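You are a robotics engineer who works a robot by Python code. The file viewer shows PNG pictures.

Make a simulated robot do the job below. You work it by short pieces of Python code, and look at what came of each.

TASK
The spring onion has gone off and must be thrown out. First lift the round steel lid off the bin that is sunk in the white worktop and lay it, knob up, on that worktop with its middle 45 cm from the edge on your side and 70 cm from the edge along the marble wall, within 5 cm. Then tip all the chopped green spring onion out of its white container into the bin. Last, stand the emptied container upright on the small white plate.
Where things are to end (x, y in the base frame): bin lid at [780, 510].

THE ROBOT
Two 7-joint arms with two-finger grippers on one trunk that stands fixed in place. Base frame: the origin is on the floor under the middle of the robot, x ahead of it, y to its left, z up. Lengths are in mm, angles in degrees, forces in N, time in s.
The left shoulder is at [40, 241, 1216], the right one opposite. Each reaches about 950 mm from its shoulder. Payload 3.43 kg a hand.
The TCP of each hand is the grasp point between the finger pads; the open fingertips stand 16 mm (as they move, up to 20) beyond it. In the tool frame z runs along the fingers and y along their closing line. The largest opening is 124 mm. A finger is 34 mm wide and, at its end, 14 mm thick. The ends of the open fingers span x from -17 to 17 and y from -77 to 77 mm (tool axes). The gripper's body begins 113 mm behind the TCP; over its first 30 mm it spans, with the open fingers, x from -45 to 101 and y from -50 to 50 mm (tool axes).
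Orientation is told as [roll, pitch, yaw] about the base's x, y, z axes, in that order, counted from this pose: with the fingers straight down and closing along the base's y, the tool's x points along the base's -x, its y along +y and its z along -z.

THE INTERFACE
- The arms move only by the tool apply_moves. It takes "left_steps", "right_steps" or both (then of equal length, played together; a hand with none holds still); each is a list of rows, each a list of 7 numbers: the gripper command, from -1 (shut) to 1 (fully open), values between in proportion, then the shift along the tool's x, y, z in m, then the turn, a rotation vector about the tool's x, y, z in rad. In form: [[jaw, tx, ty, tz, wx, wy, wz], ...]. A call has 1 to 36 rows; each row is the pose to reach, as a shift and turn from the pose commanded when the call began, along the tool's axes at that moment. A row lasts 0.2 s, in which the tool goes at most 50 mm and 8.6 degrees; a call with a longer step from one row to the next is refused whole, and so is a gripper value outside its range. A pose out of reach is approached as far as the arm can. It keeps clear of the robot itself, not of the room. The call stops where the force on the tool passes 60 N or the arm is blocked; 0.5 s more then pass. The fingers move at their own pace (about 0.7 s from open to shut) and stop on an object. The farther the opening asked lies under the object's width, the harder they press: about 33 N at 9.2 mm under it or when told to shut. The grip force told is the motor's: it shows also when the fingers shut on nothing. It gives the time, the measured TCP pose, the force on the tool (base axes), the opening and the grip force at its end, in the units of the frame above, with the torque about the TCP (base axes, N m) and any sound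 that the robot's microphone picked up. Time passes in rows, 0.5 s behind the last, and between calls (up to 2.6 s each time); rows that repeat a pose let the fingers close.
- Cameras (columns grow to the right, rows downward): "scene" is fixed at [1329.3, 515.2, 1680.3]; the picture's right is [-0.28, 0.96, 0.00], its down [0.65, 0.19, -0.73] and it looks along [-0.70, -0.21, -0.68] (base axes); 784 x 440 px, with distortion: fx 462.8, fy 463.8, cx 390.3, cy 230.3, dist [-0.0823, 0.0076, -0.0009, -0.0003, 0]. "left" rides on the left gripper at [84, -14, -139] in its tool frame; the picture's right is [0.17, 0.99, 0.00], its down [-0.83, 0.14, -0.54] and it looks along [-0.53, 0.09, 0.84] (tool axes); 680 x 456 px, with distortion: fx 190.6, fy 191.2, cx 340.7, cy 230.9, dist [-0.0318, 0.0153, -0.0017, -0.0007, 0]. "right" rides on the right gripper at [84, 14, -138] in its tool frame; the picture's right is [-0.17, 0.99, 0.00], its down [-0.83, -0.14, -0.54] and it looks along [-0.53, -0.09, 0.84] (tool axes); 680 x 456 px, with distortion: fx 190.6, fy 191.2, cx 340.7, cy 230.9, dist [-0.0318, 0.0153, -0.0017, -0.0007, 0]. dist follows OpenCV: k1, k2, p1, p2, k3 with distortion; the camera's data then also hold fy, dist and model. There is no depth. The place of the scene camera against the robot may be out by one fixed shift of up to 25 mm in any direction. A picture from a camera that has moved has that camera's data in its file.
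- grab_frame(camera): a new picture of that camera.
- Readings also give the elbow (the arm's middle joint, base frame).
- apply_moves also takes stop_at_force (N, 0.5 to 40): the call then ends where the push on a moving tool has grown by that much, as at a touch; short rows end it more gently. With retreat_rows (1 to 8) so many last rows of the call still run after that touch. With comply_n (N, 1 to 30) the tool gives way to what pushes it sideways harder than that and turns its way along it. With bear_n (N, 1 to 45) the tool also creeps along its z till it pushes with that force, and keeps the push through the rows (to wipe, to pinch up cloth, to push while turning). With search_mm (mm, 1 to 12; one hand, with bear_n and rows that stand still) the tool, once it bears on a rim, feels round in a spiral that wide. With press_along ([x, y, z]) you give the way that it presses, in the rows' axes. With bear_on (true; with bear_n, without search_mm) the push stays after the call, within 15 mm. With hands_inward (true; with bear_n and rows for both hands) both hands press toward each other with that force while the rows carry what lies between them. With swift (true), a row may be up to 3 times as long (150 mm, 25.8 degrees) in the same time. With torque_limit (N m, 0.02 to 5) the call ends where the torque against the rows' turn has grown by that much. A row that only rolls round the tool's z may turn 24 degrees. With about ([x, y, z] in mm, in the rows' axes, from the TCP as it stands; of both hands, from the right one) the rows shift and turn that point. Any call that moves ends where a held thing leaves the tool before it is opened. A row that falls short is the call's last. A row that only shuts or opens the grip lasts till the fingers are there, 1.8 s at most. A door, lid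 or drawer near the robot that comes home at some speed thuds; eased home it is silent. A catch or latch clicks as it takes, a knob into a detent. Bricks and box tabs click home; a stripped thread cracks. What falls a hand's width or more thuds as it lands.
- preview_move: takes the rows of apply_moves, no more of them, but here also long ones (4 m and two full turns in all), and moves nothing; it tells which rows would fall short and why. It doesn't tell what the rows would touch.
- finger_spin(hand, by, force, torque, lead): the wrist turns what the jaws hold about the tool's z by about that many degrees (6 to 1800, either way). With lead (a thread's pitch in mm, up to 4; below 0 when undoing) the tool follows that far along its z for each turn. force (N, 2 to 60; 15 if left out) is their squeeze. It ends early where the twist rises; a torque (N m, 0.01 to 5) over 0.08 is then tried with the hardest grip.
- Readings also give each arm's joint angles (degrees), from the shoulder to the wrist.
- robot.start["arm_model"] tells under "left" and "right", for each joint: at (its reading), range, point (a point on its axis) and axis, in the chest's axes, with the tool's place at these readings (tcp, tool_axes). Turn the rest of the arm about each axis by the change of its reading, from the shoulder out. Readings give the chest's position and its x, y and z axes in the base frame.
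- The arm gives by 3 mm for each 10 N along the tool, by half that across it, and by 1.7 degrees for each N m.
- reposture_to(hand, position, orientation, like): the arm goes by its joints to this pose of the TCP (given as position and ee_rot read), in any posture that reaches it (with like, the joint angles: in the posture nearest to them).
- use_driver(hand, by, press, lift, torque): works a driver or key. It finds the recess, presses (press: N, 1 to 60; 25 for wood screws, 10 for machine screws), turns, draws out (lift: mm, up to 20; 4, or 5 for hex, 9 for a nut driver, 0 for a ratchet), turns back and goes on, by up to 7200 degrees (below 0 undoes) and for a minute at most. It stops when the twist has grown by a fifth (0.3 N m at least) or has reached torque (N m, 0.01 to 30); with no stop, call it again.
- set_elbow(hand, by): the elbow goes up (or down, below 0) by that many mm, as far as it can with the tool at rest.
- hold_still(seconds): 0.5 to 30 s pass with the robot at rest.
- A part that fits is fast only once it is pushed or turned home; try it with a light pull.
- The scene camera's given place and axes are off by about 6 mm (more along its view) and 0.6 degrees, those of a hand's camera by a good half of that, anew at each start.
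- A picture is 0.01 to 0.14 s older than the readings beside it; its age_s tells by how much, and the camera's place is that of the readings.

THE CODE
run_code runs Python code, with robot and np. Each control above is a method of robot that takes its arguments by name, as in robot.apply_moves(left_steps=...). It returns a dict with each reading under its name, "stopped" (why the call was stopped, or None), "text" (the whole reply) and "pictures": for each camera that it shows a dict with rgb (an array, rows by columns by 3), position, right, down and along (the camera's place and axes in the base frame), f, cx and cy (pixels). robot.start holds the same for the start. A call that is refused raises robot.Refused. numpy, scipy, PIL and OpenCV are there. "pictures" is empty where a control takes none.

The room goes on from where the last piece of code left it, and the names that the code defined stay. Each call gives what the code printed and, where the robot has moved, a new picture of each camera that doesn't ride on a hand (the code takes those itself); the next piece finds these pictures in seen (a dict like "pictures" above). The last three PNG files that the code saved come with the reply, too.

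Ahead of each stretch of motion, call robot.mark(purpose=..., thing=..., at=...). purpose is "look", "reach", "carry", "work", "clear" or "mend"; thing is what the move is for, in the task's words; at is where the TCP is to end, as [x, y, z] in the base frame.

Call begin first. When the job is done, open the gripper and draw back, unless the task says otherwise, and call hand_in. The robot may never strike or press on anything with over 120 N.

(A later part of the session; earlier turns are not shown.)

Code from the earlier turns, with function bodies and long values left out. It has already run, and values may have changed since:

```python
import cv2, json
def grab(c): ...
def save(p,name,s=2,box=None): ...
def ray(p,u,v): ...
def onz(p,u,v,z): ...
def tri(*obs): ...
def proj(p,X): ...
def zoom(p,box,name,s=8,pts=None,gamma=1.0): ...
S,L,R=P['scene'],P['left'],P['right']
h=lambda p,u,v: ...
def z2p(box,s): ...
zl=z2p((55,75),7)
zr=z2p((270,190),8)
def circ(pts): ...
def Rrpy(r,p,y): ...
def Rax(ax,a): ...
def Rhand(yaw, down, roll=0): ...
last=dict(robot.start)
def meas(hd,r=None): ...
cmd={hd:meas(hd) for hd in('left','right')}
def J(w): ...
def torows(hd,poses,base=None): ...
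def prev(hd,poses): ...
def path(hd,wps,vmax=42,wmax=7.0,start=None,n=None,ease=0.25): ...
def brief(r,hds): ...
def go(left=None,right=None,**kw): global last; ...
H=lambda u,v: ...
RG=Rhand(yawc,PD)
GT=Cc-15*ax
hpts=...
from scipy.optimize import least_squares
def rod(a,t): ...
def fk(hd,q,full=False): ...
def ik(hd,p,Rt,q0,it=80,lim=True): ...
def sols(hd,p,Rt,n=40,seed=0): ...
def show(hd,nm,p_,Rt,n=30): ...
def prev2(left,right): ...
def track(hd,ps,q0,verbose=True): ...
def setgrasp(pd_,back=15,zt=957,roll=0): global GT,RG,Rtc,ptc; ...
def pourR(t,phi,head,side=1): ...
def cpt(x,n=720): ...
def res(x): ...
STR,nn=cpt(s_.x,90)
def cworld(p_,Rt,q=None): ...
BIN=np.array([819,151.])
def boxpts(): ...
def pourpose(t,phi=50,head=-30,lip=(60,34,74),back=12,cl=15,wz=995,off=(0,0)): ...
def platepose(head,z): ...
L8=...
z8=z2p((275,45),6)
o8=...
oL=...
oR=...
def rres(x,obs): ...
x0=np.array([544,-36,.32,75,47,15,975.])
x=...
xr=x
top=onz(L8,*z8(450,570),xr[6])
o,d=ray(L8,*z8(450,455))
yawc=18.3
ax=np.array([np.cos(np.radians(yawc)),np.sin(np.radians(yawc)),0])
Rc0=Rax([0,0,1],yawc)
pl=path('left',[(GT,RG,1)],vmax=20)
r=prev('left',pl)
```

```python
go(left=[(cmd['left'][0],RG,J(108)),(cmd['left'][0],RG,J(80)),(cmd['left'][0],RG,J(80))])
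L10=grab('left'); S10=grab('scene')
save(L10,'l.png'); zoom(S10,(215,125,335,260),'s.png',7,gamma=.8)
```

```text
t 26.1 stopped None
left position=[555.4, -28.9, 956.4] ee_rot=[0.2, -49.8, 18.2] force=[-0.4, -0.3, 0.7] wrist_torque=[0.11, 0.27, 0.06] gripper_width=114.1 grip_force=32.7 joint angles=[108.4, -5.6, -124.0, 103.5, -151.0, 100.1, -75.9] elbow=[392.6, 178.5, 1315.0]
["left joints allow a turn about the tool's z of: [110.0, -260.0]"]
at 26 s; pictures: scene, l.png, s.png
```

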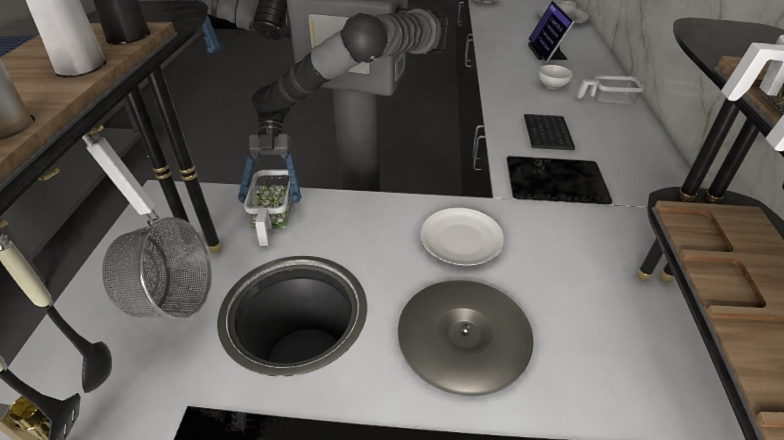

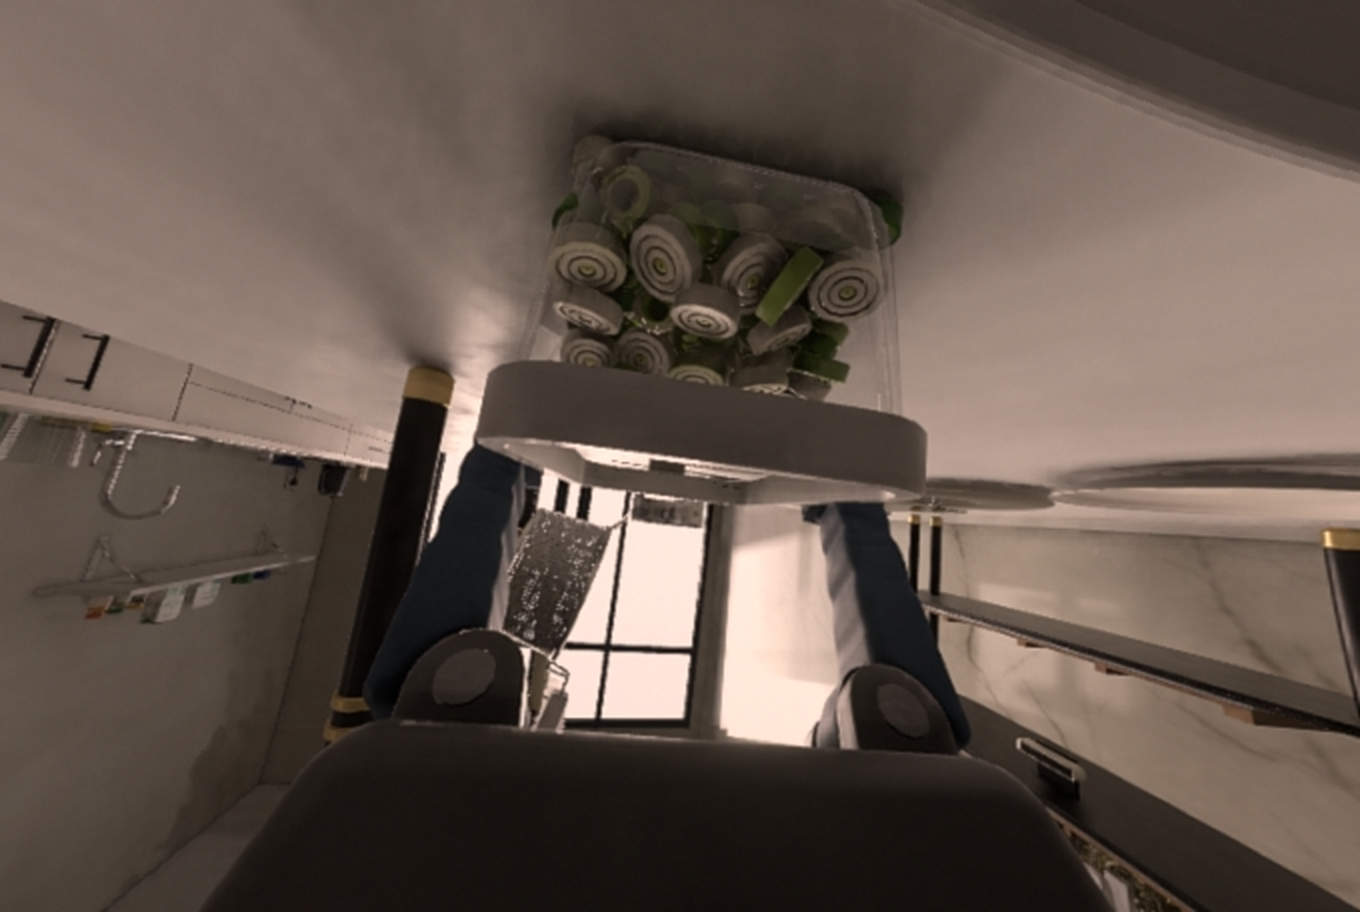

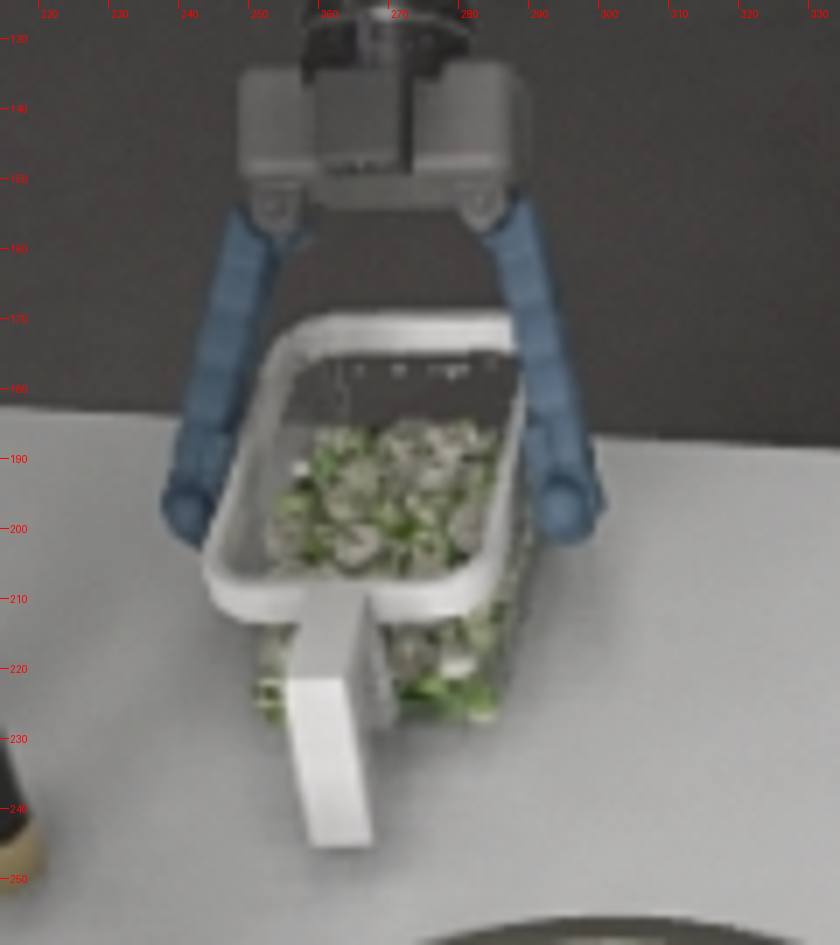

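```python
JG=J(80)
gm=meas('left')
robot.mark(purpose='carry',thing='white container of spring onion',at=[750,125,990])
pl=path('left',[(cmd['left'][0]+[4,4,36],RG,JG)],vmax=12)
go(left=pl)
L11=grab('left'); S11=grab('scene')
save(L11,'l.png'); zoom(S11,(215,115,335,250),'s.png',7,gamma=.8)
a=cv2.cvtColor(L10['rgb'],cv2.COLOR_RGB2GRAY); b=cv2.cvtColor(L11['rgb'],cv2.COLOR_RGB2GRAY)
n=lambda x:np.clip(x*(110/x[190:230,260:440].mean()),0,255).astype(np.uint8)
zoom({'rgb':np.dstack([n(a),n(b),n(b)])},(220,50,480,290),'r.png',4)
```

```text
t 27.5 stopped None
left position=[559.6, -25.4, 991.6] ee_rot=[0.2, -49.7, 18.2] force=[0.1, 0.7, -3.7] wrist_torque=[-0.02, -0.05, -0.06] gripper_width=114.1 grip_force=32.4 joint angles=[112.3, -3.7, -121.9, 104.8, -148.0, 99.9, -78.6] elbow=[383.9, 189.8, 1337.4]
["left joints allow a turn about the tool's z of: [110.0, -260.0]"]
at 28 s; pictures: scene, l.png, s.png, r.png
```

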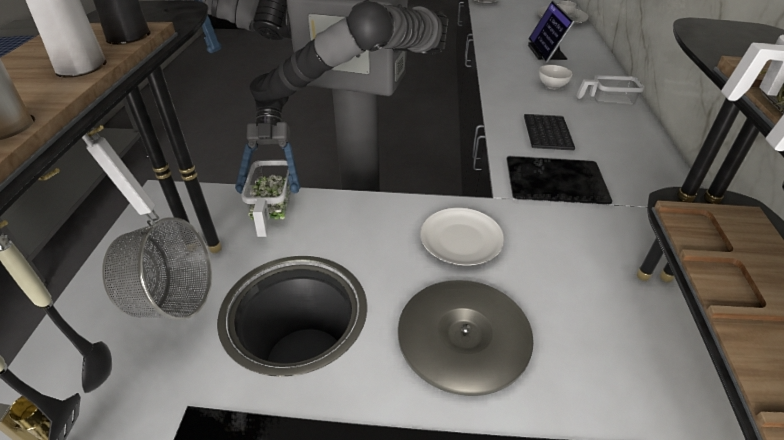

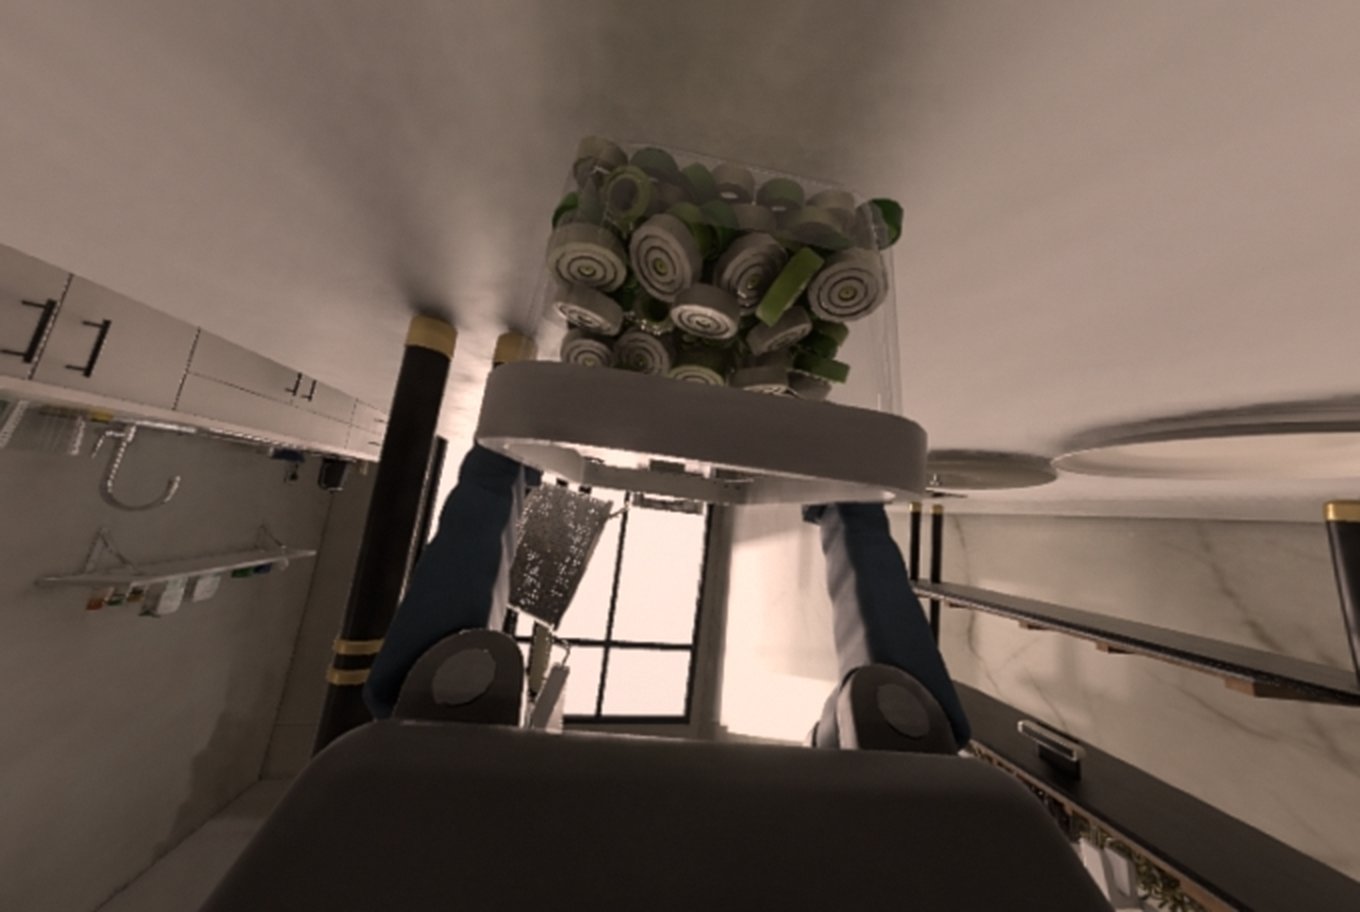

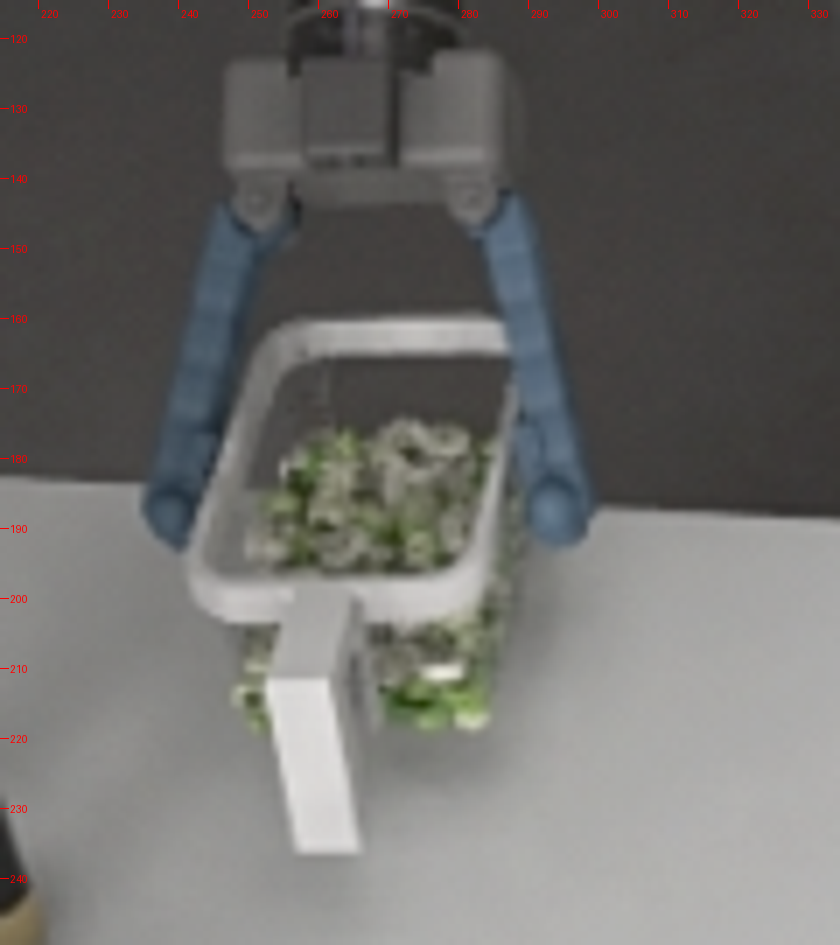

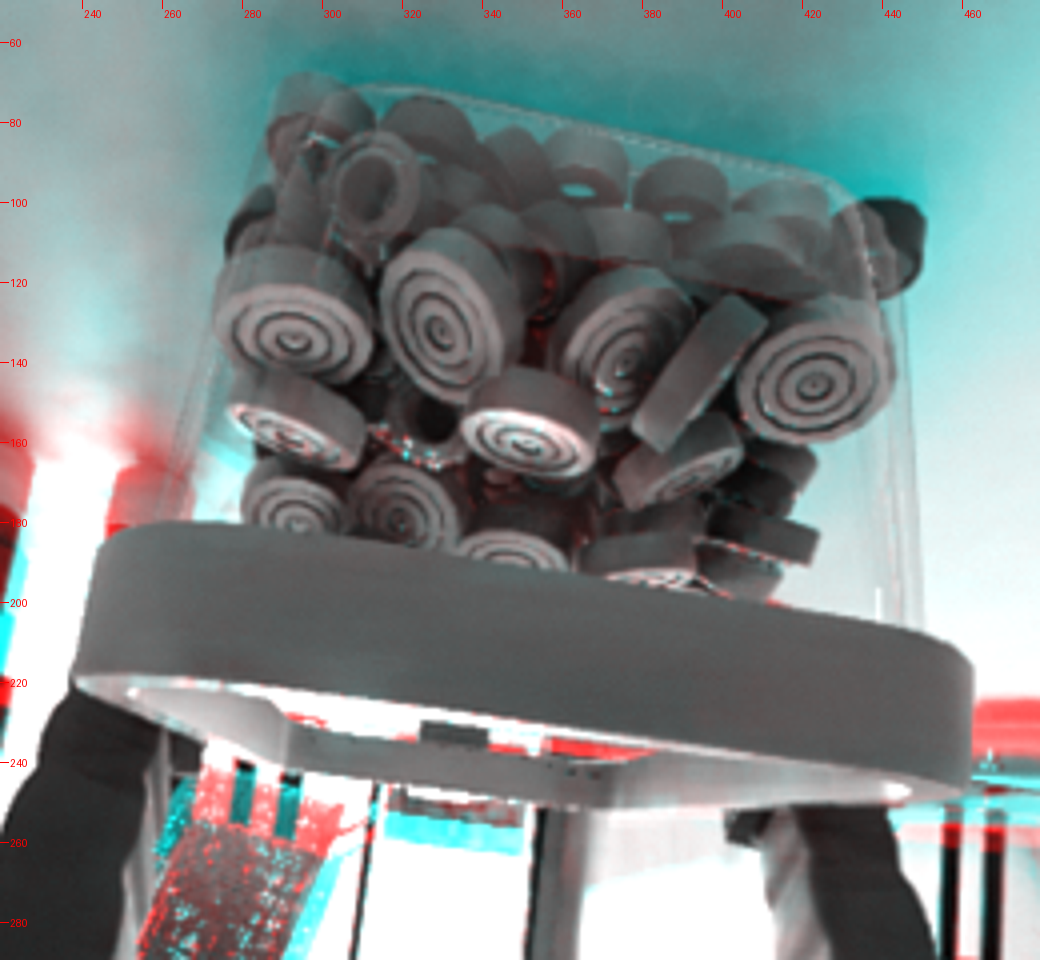

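```python
# container pose in the hand, from the measured grasp
Rtc=gm[1].T@Rc0; ptc=gm[1].T@(np.array([542.0,-32.0,900])-gm[0])
def boxpts():
    o=[]
    for z,a,b in((0,70,42),(30,72,44),(60,78,49),(74,78,49)):
        for x in np.linspace(-a,a,9): o+=[[x,-b,z],[x,b,z]]
        for y in np.linspace(-b,b,5): o+=[[-a,y,z],[a,y,z]]
    for y in(-10,10): o+=[[100,y,76],[126,y,76],[133,y,42],[140,y,6]]
    return np.array(o,float)
cpts=boxpts()
fpts=np.array([[x,s*(50+(z+113)*22/130),z] for x in(-17,17) for s in(-1,1) for z in np.linspace(-113,18,6)])
def allpts(p_,Rt): return np.r_[cworld(p_,Rt),p_+fpts@Rt.T,p_+hpts@Rt.T]
def pourpose(t,phi,head,lip=(55,38,74),off=(-8,0),cl=14,wz=995,zmin=0):
    Rt,d=pourR(t,phi,head,1)
    W=lambda q:(np.atleast_2d(q)@Rtc.T+ptc)@Rt.T
    lp=W(np.array(lip,float))[0]
    z=max(900+cl-W(cpts)[:,2].min(),920-(fpts@Rt.T)[:,2].min(),925-(hpts@Rt.T)[:,2].min(),wz+245*Rt[2,2],zmin)
    return np.r_[BIN+off-lp[:2],z],Rt,lp,d
def report(ps,q0):
    q=np.array(q0,float)
    for p_,Rt,j in ps:
        q=track('left',[(p_,Rt,j)],q,False); A=allpts(p_,Rt); Rc=Rt@Rtc
        rim=cworld(p_,Rt,[[78,49,74],[0,49,74],[-78,49,74],[78,-49,74]])
        print(np.round(p_),'tilt',round(np.degrees(np.arccos(Rc[2,2]))),'q',q.round(),'el',fk('left',q,True)[2][3].round(),'str',round(np.linalg.norm(A[:,None]-STR,axis=2).min()),'low',round(A[:,2].min()),'rim r',np.linalg.norm(rim[:,:2]-BIN,axis=1).round(),'lipz',round(rim[0,2]))
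qL=last['left_joint angles']
TT=[(0,40,-2,(-30,0)),(25,40,-12,(-22,0)),(50,40,-22,(-16,0)),(70,42,-28,(-12,0)),(90,45,-32,(-8,0)),(110,48,-37,(-6,2)),(128,52,-40,(-5,4)),(142,55,-41,(-5,6)),(152,58,-41,(-5,6))]
pw=[(*pourpose(t,ph,h_,off=np.array(o),zmin=995)[:2],JG) for t,ph,h_,o in TT]
report(pw,qL)
prev('left',pw)
```

```text
[746. 113. 995.] tilt 0 q [ 106.   23. -124.   90. -147.   56. -103.] el [ 378.  361. 1296.] str 74 low 939 rim r [ 12.  86. 163.  88.] lipz 1013
[763. 102. 998.] tilt 25 q [ 102.   23. -114.   76. -119.   55. -110.] el [ 383.  358. 1274.] str 63 low 914 rim r [ 14.  77. 151.  79.] lipz 980
[ 792.  102. 1015.] tilt 50 q [  97.   23. -104.   66. -111.   55.  -94.] el [ 387.  356. 1249.] str 35 low 914 rim r [ 15.  68. 135.  67.] lipz 965
[ 808.  115. 1019.] tilt 70 q [  92.   27.  -97.   67. -111.   47.  -73.] el [ 379.  383. 1220.] str 41 low 914 rim r [ 10.  61. 121.  65.] lipz 949
[ 815.  134. 1011.] tilt 90 q [  83.   34.  -89.   71. -113.   33.  -54.] el [ 359.  420. 1174.] str 66 low 914 rim r [  3.  54. 109.  70.] lipz 930
[ 813.  156. 1006.] tilt 110 q [ 69.  38. -76.  71. -90.  18. -67.] el [ 330.  444. 1114.] str 85 low 914 rim r [  5.  52. 108.  77.] lipz 924
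[ 811.  177. 1001.] tilt 128 q [  50.   32.  -44.   65.  -64.   26. -107.] el [ 300.  417. 1024.] str 89 low 914 rim r [ 10.  54. 115.  84.] lipz 926
[ 809.  191. 1025.] tilt 142 q [  44.   26.  -29.   61.  -55.   36. -123.] el [293. 389. 993.] str 72 low 946 rim r [ 12.  57. 124.  88.] lipz 961
[ 808.  199. 1060.] tilt 152 q [  43.   23.  -23.   59.  -50.   41. -127.] el [296. 374. 986.] str 81 low 945 rim r [ 15.  60. 131.  89.] lipz 1006
every row is in reach
at 28 s; pictures: scene
```

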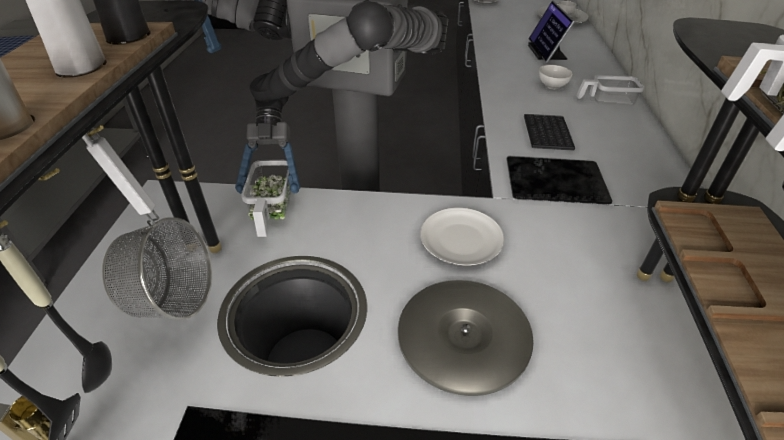

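```python
TT=[(15,40,-6,(-26,10)),(32,40,-14,(-24,12)),(50,40,-22,(-22,14)),(70,42,-28,(-14,10)),(90,45,-33,(-4,2)),(110,48,-38,(0,-2)),(128,52,-41,(2,-4)),(142,55,-42,(2,-4)),(152,58,-42,(2,-4))]
pw=[(*pourpose(t,ph,h_,off=np.array(o),zmin=1000,cl=18)[:2],JG) for t,ph,h_,o in TT]
mid=((650,60,1005),Rhand(9,40),JG)
report([mid]+pw,qL)
pl=path('left',[mid,pw[0]],vmax=24,wmax=4)
r=prev('left',pl+pw[1:])
if 'every row' in r['text']:
    go(left=pl)
    L12=grab('left'); S12=grab('scene')
    zoom(L12,(0,0,680,456),'l.png',2,gamma=.8,pts=proj(L12,STR)); zoom(S12,(180,170,400,390),'s.png',5,gamma=.8,pts=proj(S12,cworld(*meas('left'))[-36:]))
```

```text
[ 650   60 1005] tilt 0 q [ 112.   14. -125.  104. -152.   81.  -88.] el [ 381.  305. 1334.] str 109 low 948 rim r [118. 195. 273. 161.] lipz 1023
[ 755.  115. 1000.] tilt 15 q [ 104.   24. -117.   83. -130.   56. -109.] el [ 378.  368. 1282.] str 72 low 928 rim r [ 23.  83. 158.  73.] lipz 996
[ 768.  112. 1008.] tilt 32 q [ 100.   24. -109.   74. -117.   58. -108.] el [ 382.  365. 1267.] str 59 low 918 rim r [ 27.  79. 150.  63.] lipz 981
[ 786.  116. 1019.] tilt 50 q [  97.   25. -103.   69. -112.   57.  -94.] el [ 382.  372. 1248.] str 49 low 918 rim r [ 30.  73. 137.  55.] lipz 969
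[ 806.  125. 1023.] tilt 70 q [  91.   29.  -95.   68. -112.   49.  -74.] el [ 375.  392. 1217.] str 50 low 918 rim r [ 20.  60. 119.  63.] lipz 953
[ 819.  136. 1015.] tilt 90 q [  82.   33.  -86.   69. -110.   35.  -60.] el [ 359.  418. 1170.] str 66 low 918 rim r [  6.  50. 105.  75.] lipz 934
[ 819.  152. 1010.] tilt 110 q [ 68.  36. -71.  69. -88.  21. -73.] el [ 333.  435. 1107.] str 77 low 918 rim r [ 12.  47. 102.  80.] lipz 928
[ 819.  169. 1005.] tilt 128 q [  51.   30.  -44.   62.  -65.   29. -109.] el [ 309.  406. 1027.] str 78 low 918 rim r [ 21.  46. 106.  85.] lipz 930
[ 816.  181. 1025.] tilt 142 q [  46.   24.  -30.   57.  -56.   38. -125.] el [303. 378. 998.] str 60 low 946 rim r [ 25.  48. 114.  87.] lipz 961
[ 815.  189. 1060.] tilt 152 q [  45.   21.  -23.   55.  -51.   43. -129.] el [306. 364. 993.] str 70 low 945 rim r [ 27.  50. 120.  88.] lipz 1006
every row is in reach
t 30.8 stopped None
left position=[755.1, 115.5, 999.4] ee_rot=[-14.1, -38.9, 16.4] force=[-0.2, 0.2, -2.8] wrist_torque=[0.03, -0.02, 0.02] gripper_width=114.1 grip_force=32.8 joint angles=[103.6, 24.4, -116.7, 82.8, -129.6, 56.4, -109.7] elbow=[378.8, 365.9, 1282.7]
["left joints allow a turn about the tool's z of: [80.0, -310.0]"]
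at 31 s; pictures: scene, l.png, s.png
```

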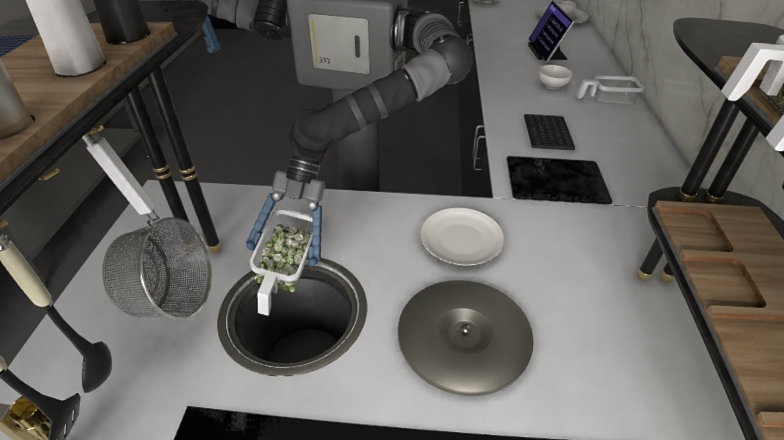

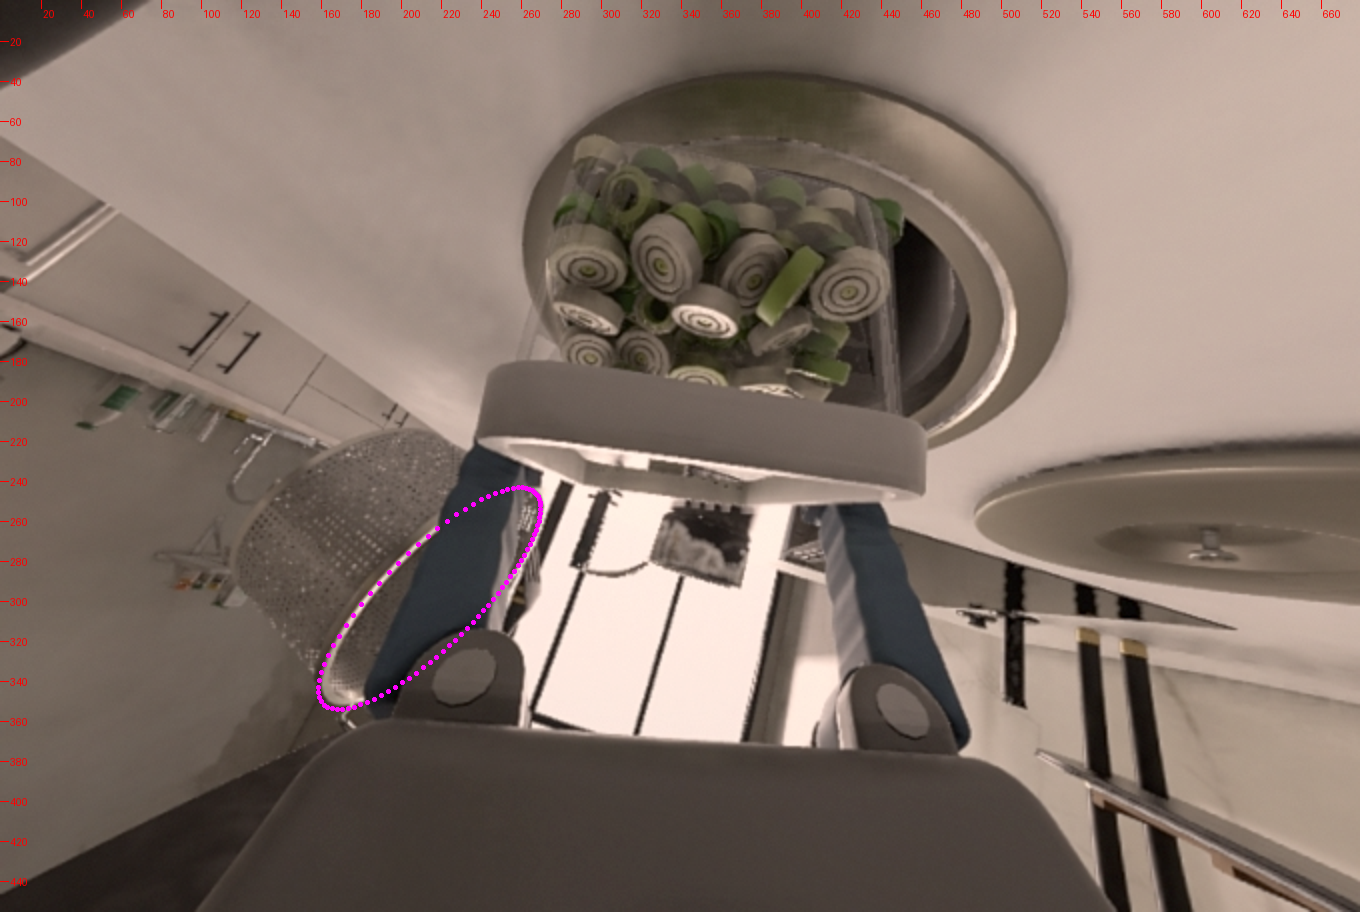

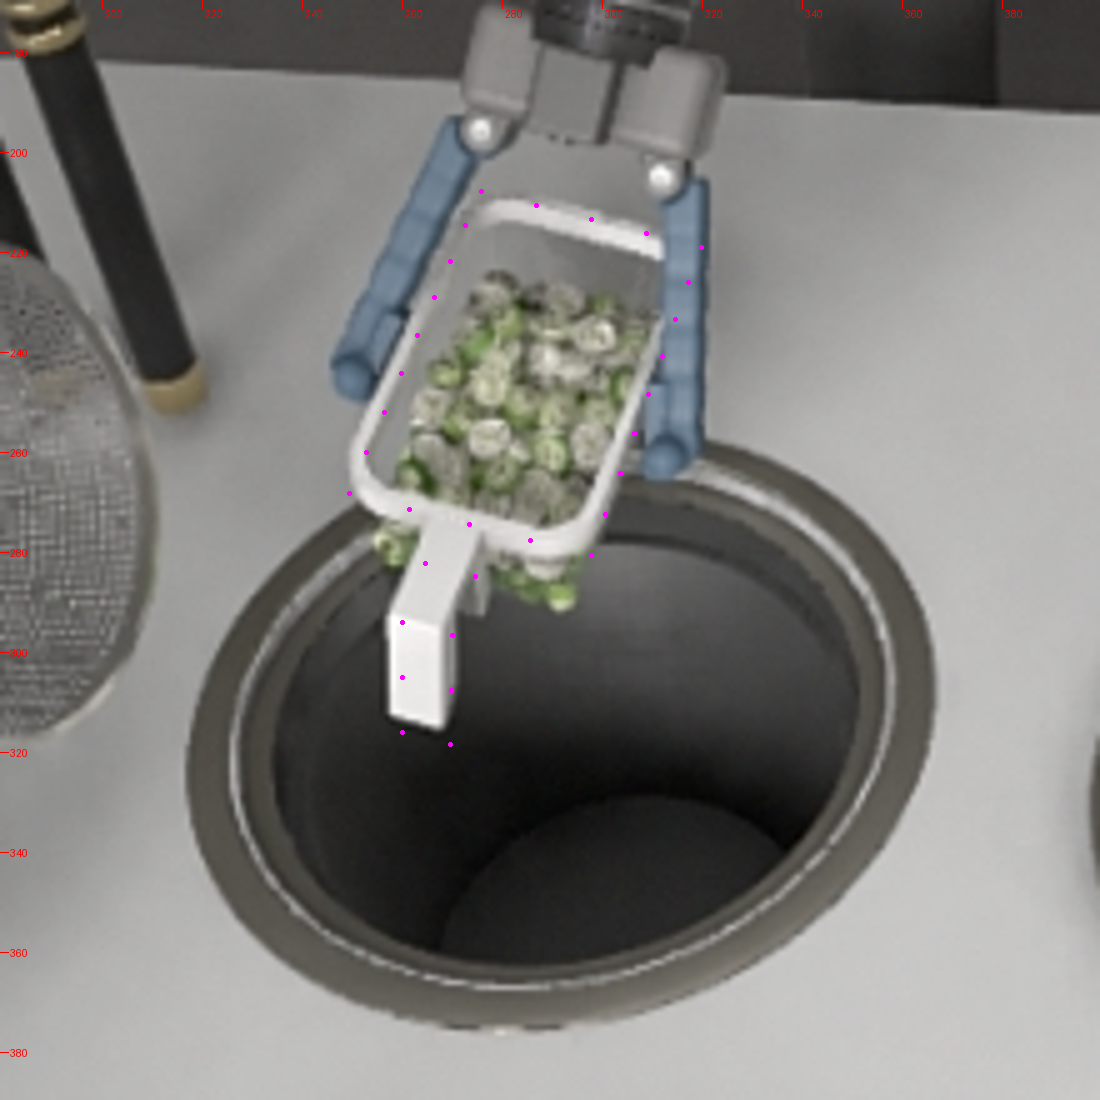

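```python
robot.mark(purpose='work',thing='tip the spring onion into the bin',at=[816,181,1025])
pl=path('left',pw[1:5],vmax=14,wmax=3.8,ease=0.12); print(len(pl))
r=prev('left',pl)
if 'every row' in r['text']:
    go(left=pl)
    L13=grab('left'); S13=grab('scene'); R13=grab('right')
    zoom(L13,(0,0,680,456),'l.png',2,gamma=.8); zoom(S13,(180,170,400,390),'s.png',5,gamma=.8); zoom(R13,(440,130,660,330),'r.png',5,gamma=.8)
```

```text
28
every row is in reach
left off target by 2.8
t 36.8 stopped None
left position=[821.4, 136.8, 1015.2] ee_rot=[-52.3, 27.0, 76.1] force=[0.4, -0.6, -2.9] wrist_torque=[0.07, 0.06, 0.0] gripper_width=114.1 grip_force=32.4 joint angles=[81.4, 33.3, -85.7, 68.9, -109.2, 34.9, -61.7] elbow=[358.8, 415.5, 1169.7]
["left joints allow a turn about the tool's z of: [110.0, -270.0]"]
at 37 s; pictures: scene, l.png, s.png, r.png
```

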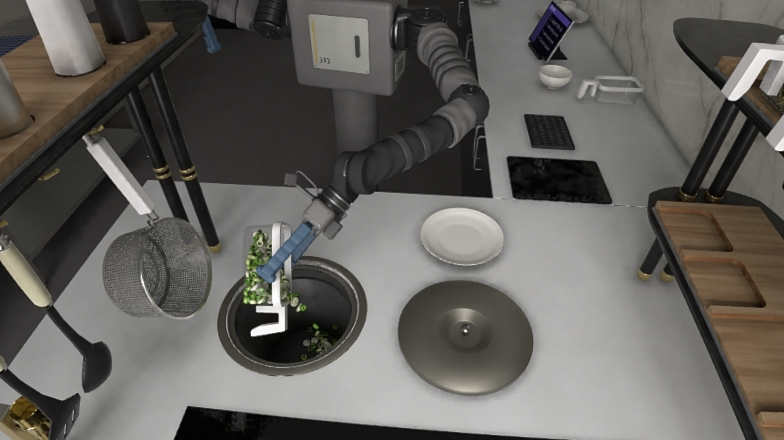

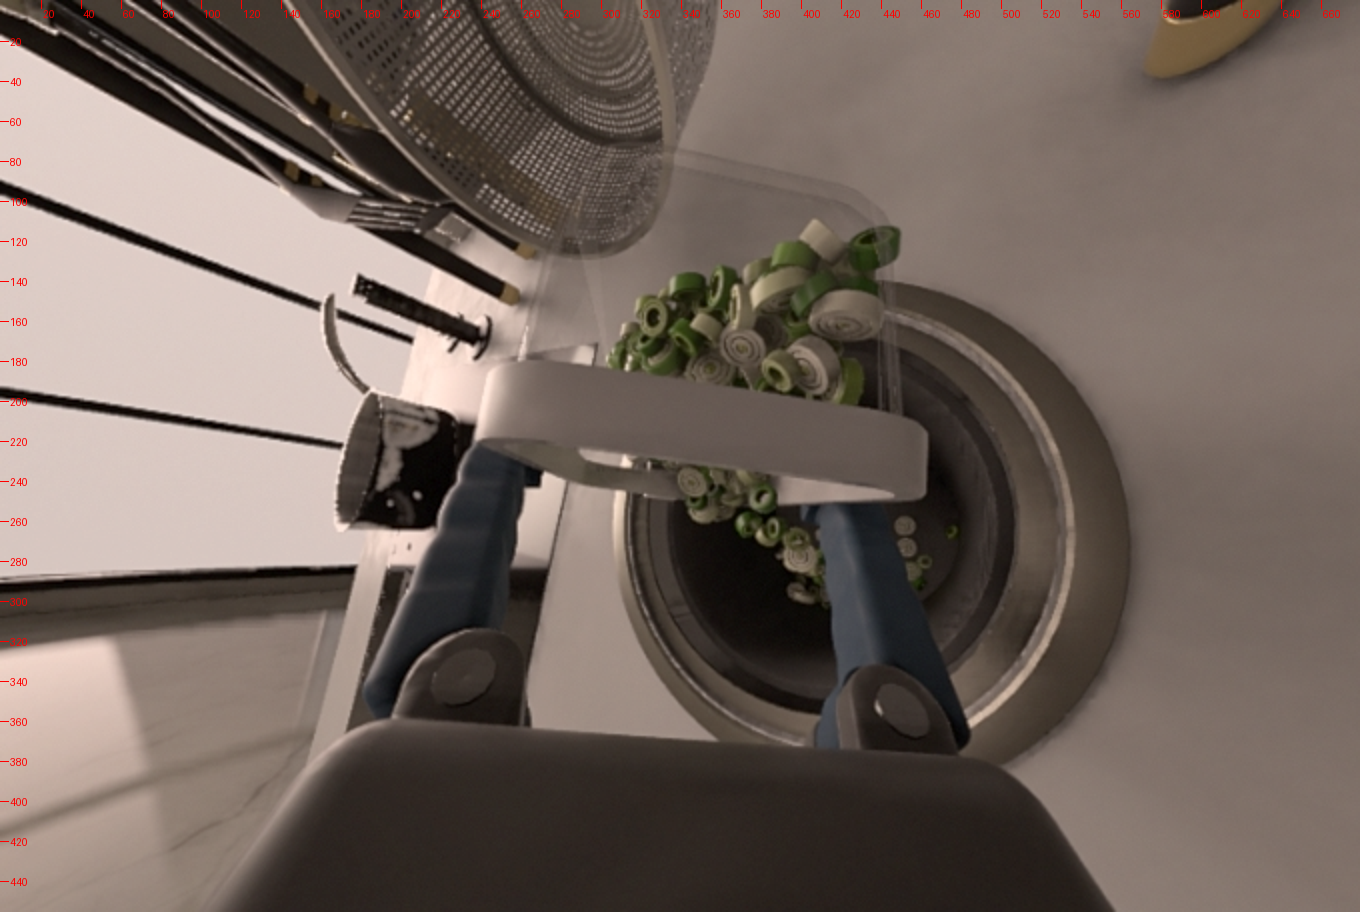

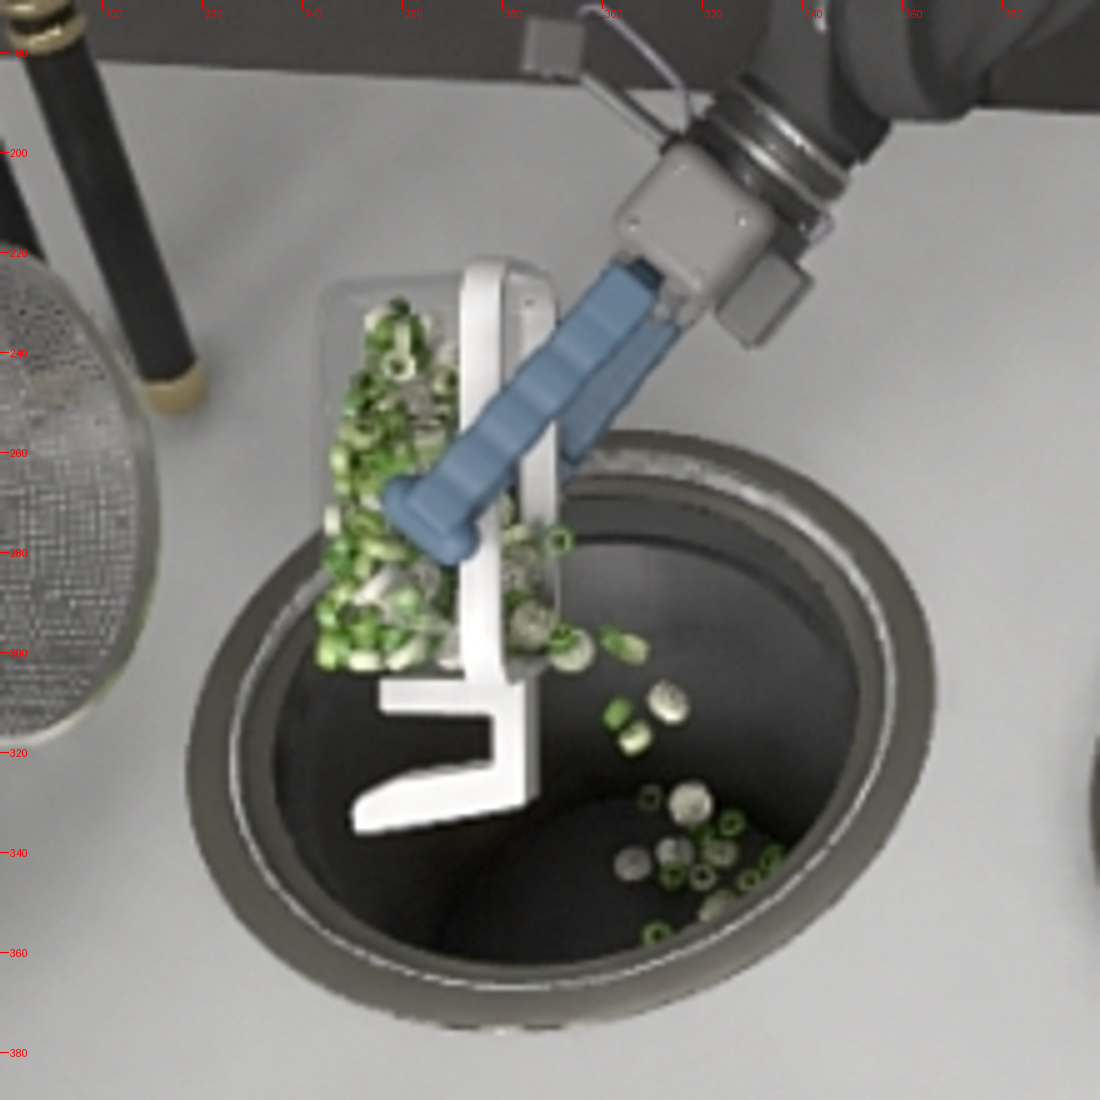

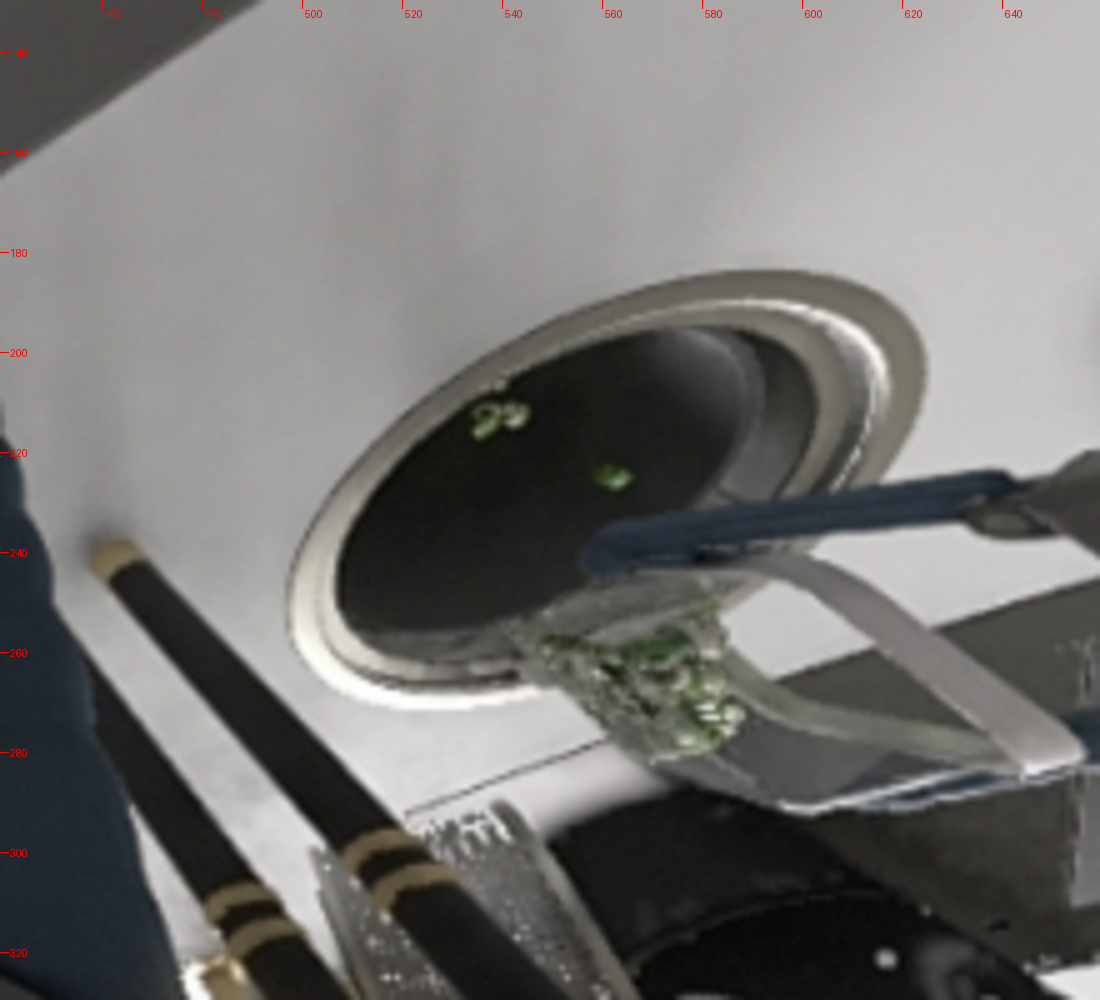

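```python
pl=path('left',pw[5:8],vmax=12,wmax=3.0,ease=0.1); print(len(pl))
r=prev('left',pl)
if 'every row' in r['text']:
    go(left=pl)
    L14=grab('left'); S14=grab('scene'); R14=grab('right')
    zoom(L14,(0,0,680,456),'l.png',2,gamma=.8); zoom(S14,(180,170,400,390),'s.png',5,gamma=.8); zoom(R14,(440,130,680,330),'r.png',5,gamma=.8)
```

```text
20
every row is in reach
left off target by 3.1
t 42.8 stopped None
left position=[818.2, 183.8, 1024.9] ee_rot=[-109.1, 67.9, 30.1] force=[0.3, -0.9, -0.3] wrist_torque=[0.01, 0.0, -0.02] gripper_width=114.1 grip_force=31.6 joint angles=[46.0, 24.1, -29.3, 56.9, -55.7, 38.8, -125.2] elbow=[301.4, 379.3, 999.4]
["left joints allow a turn about the tool's z of: [50.0, -360.0]"]
at 43 s; pictures: scene, l.png, s.png, r.png
```

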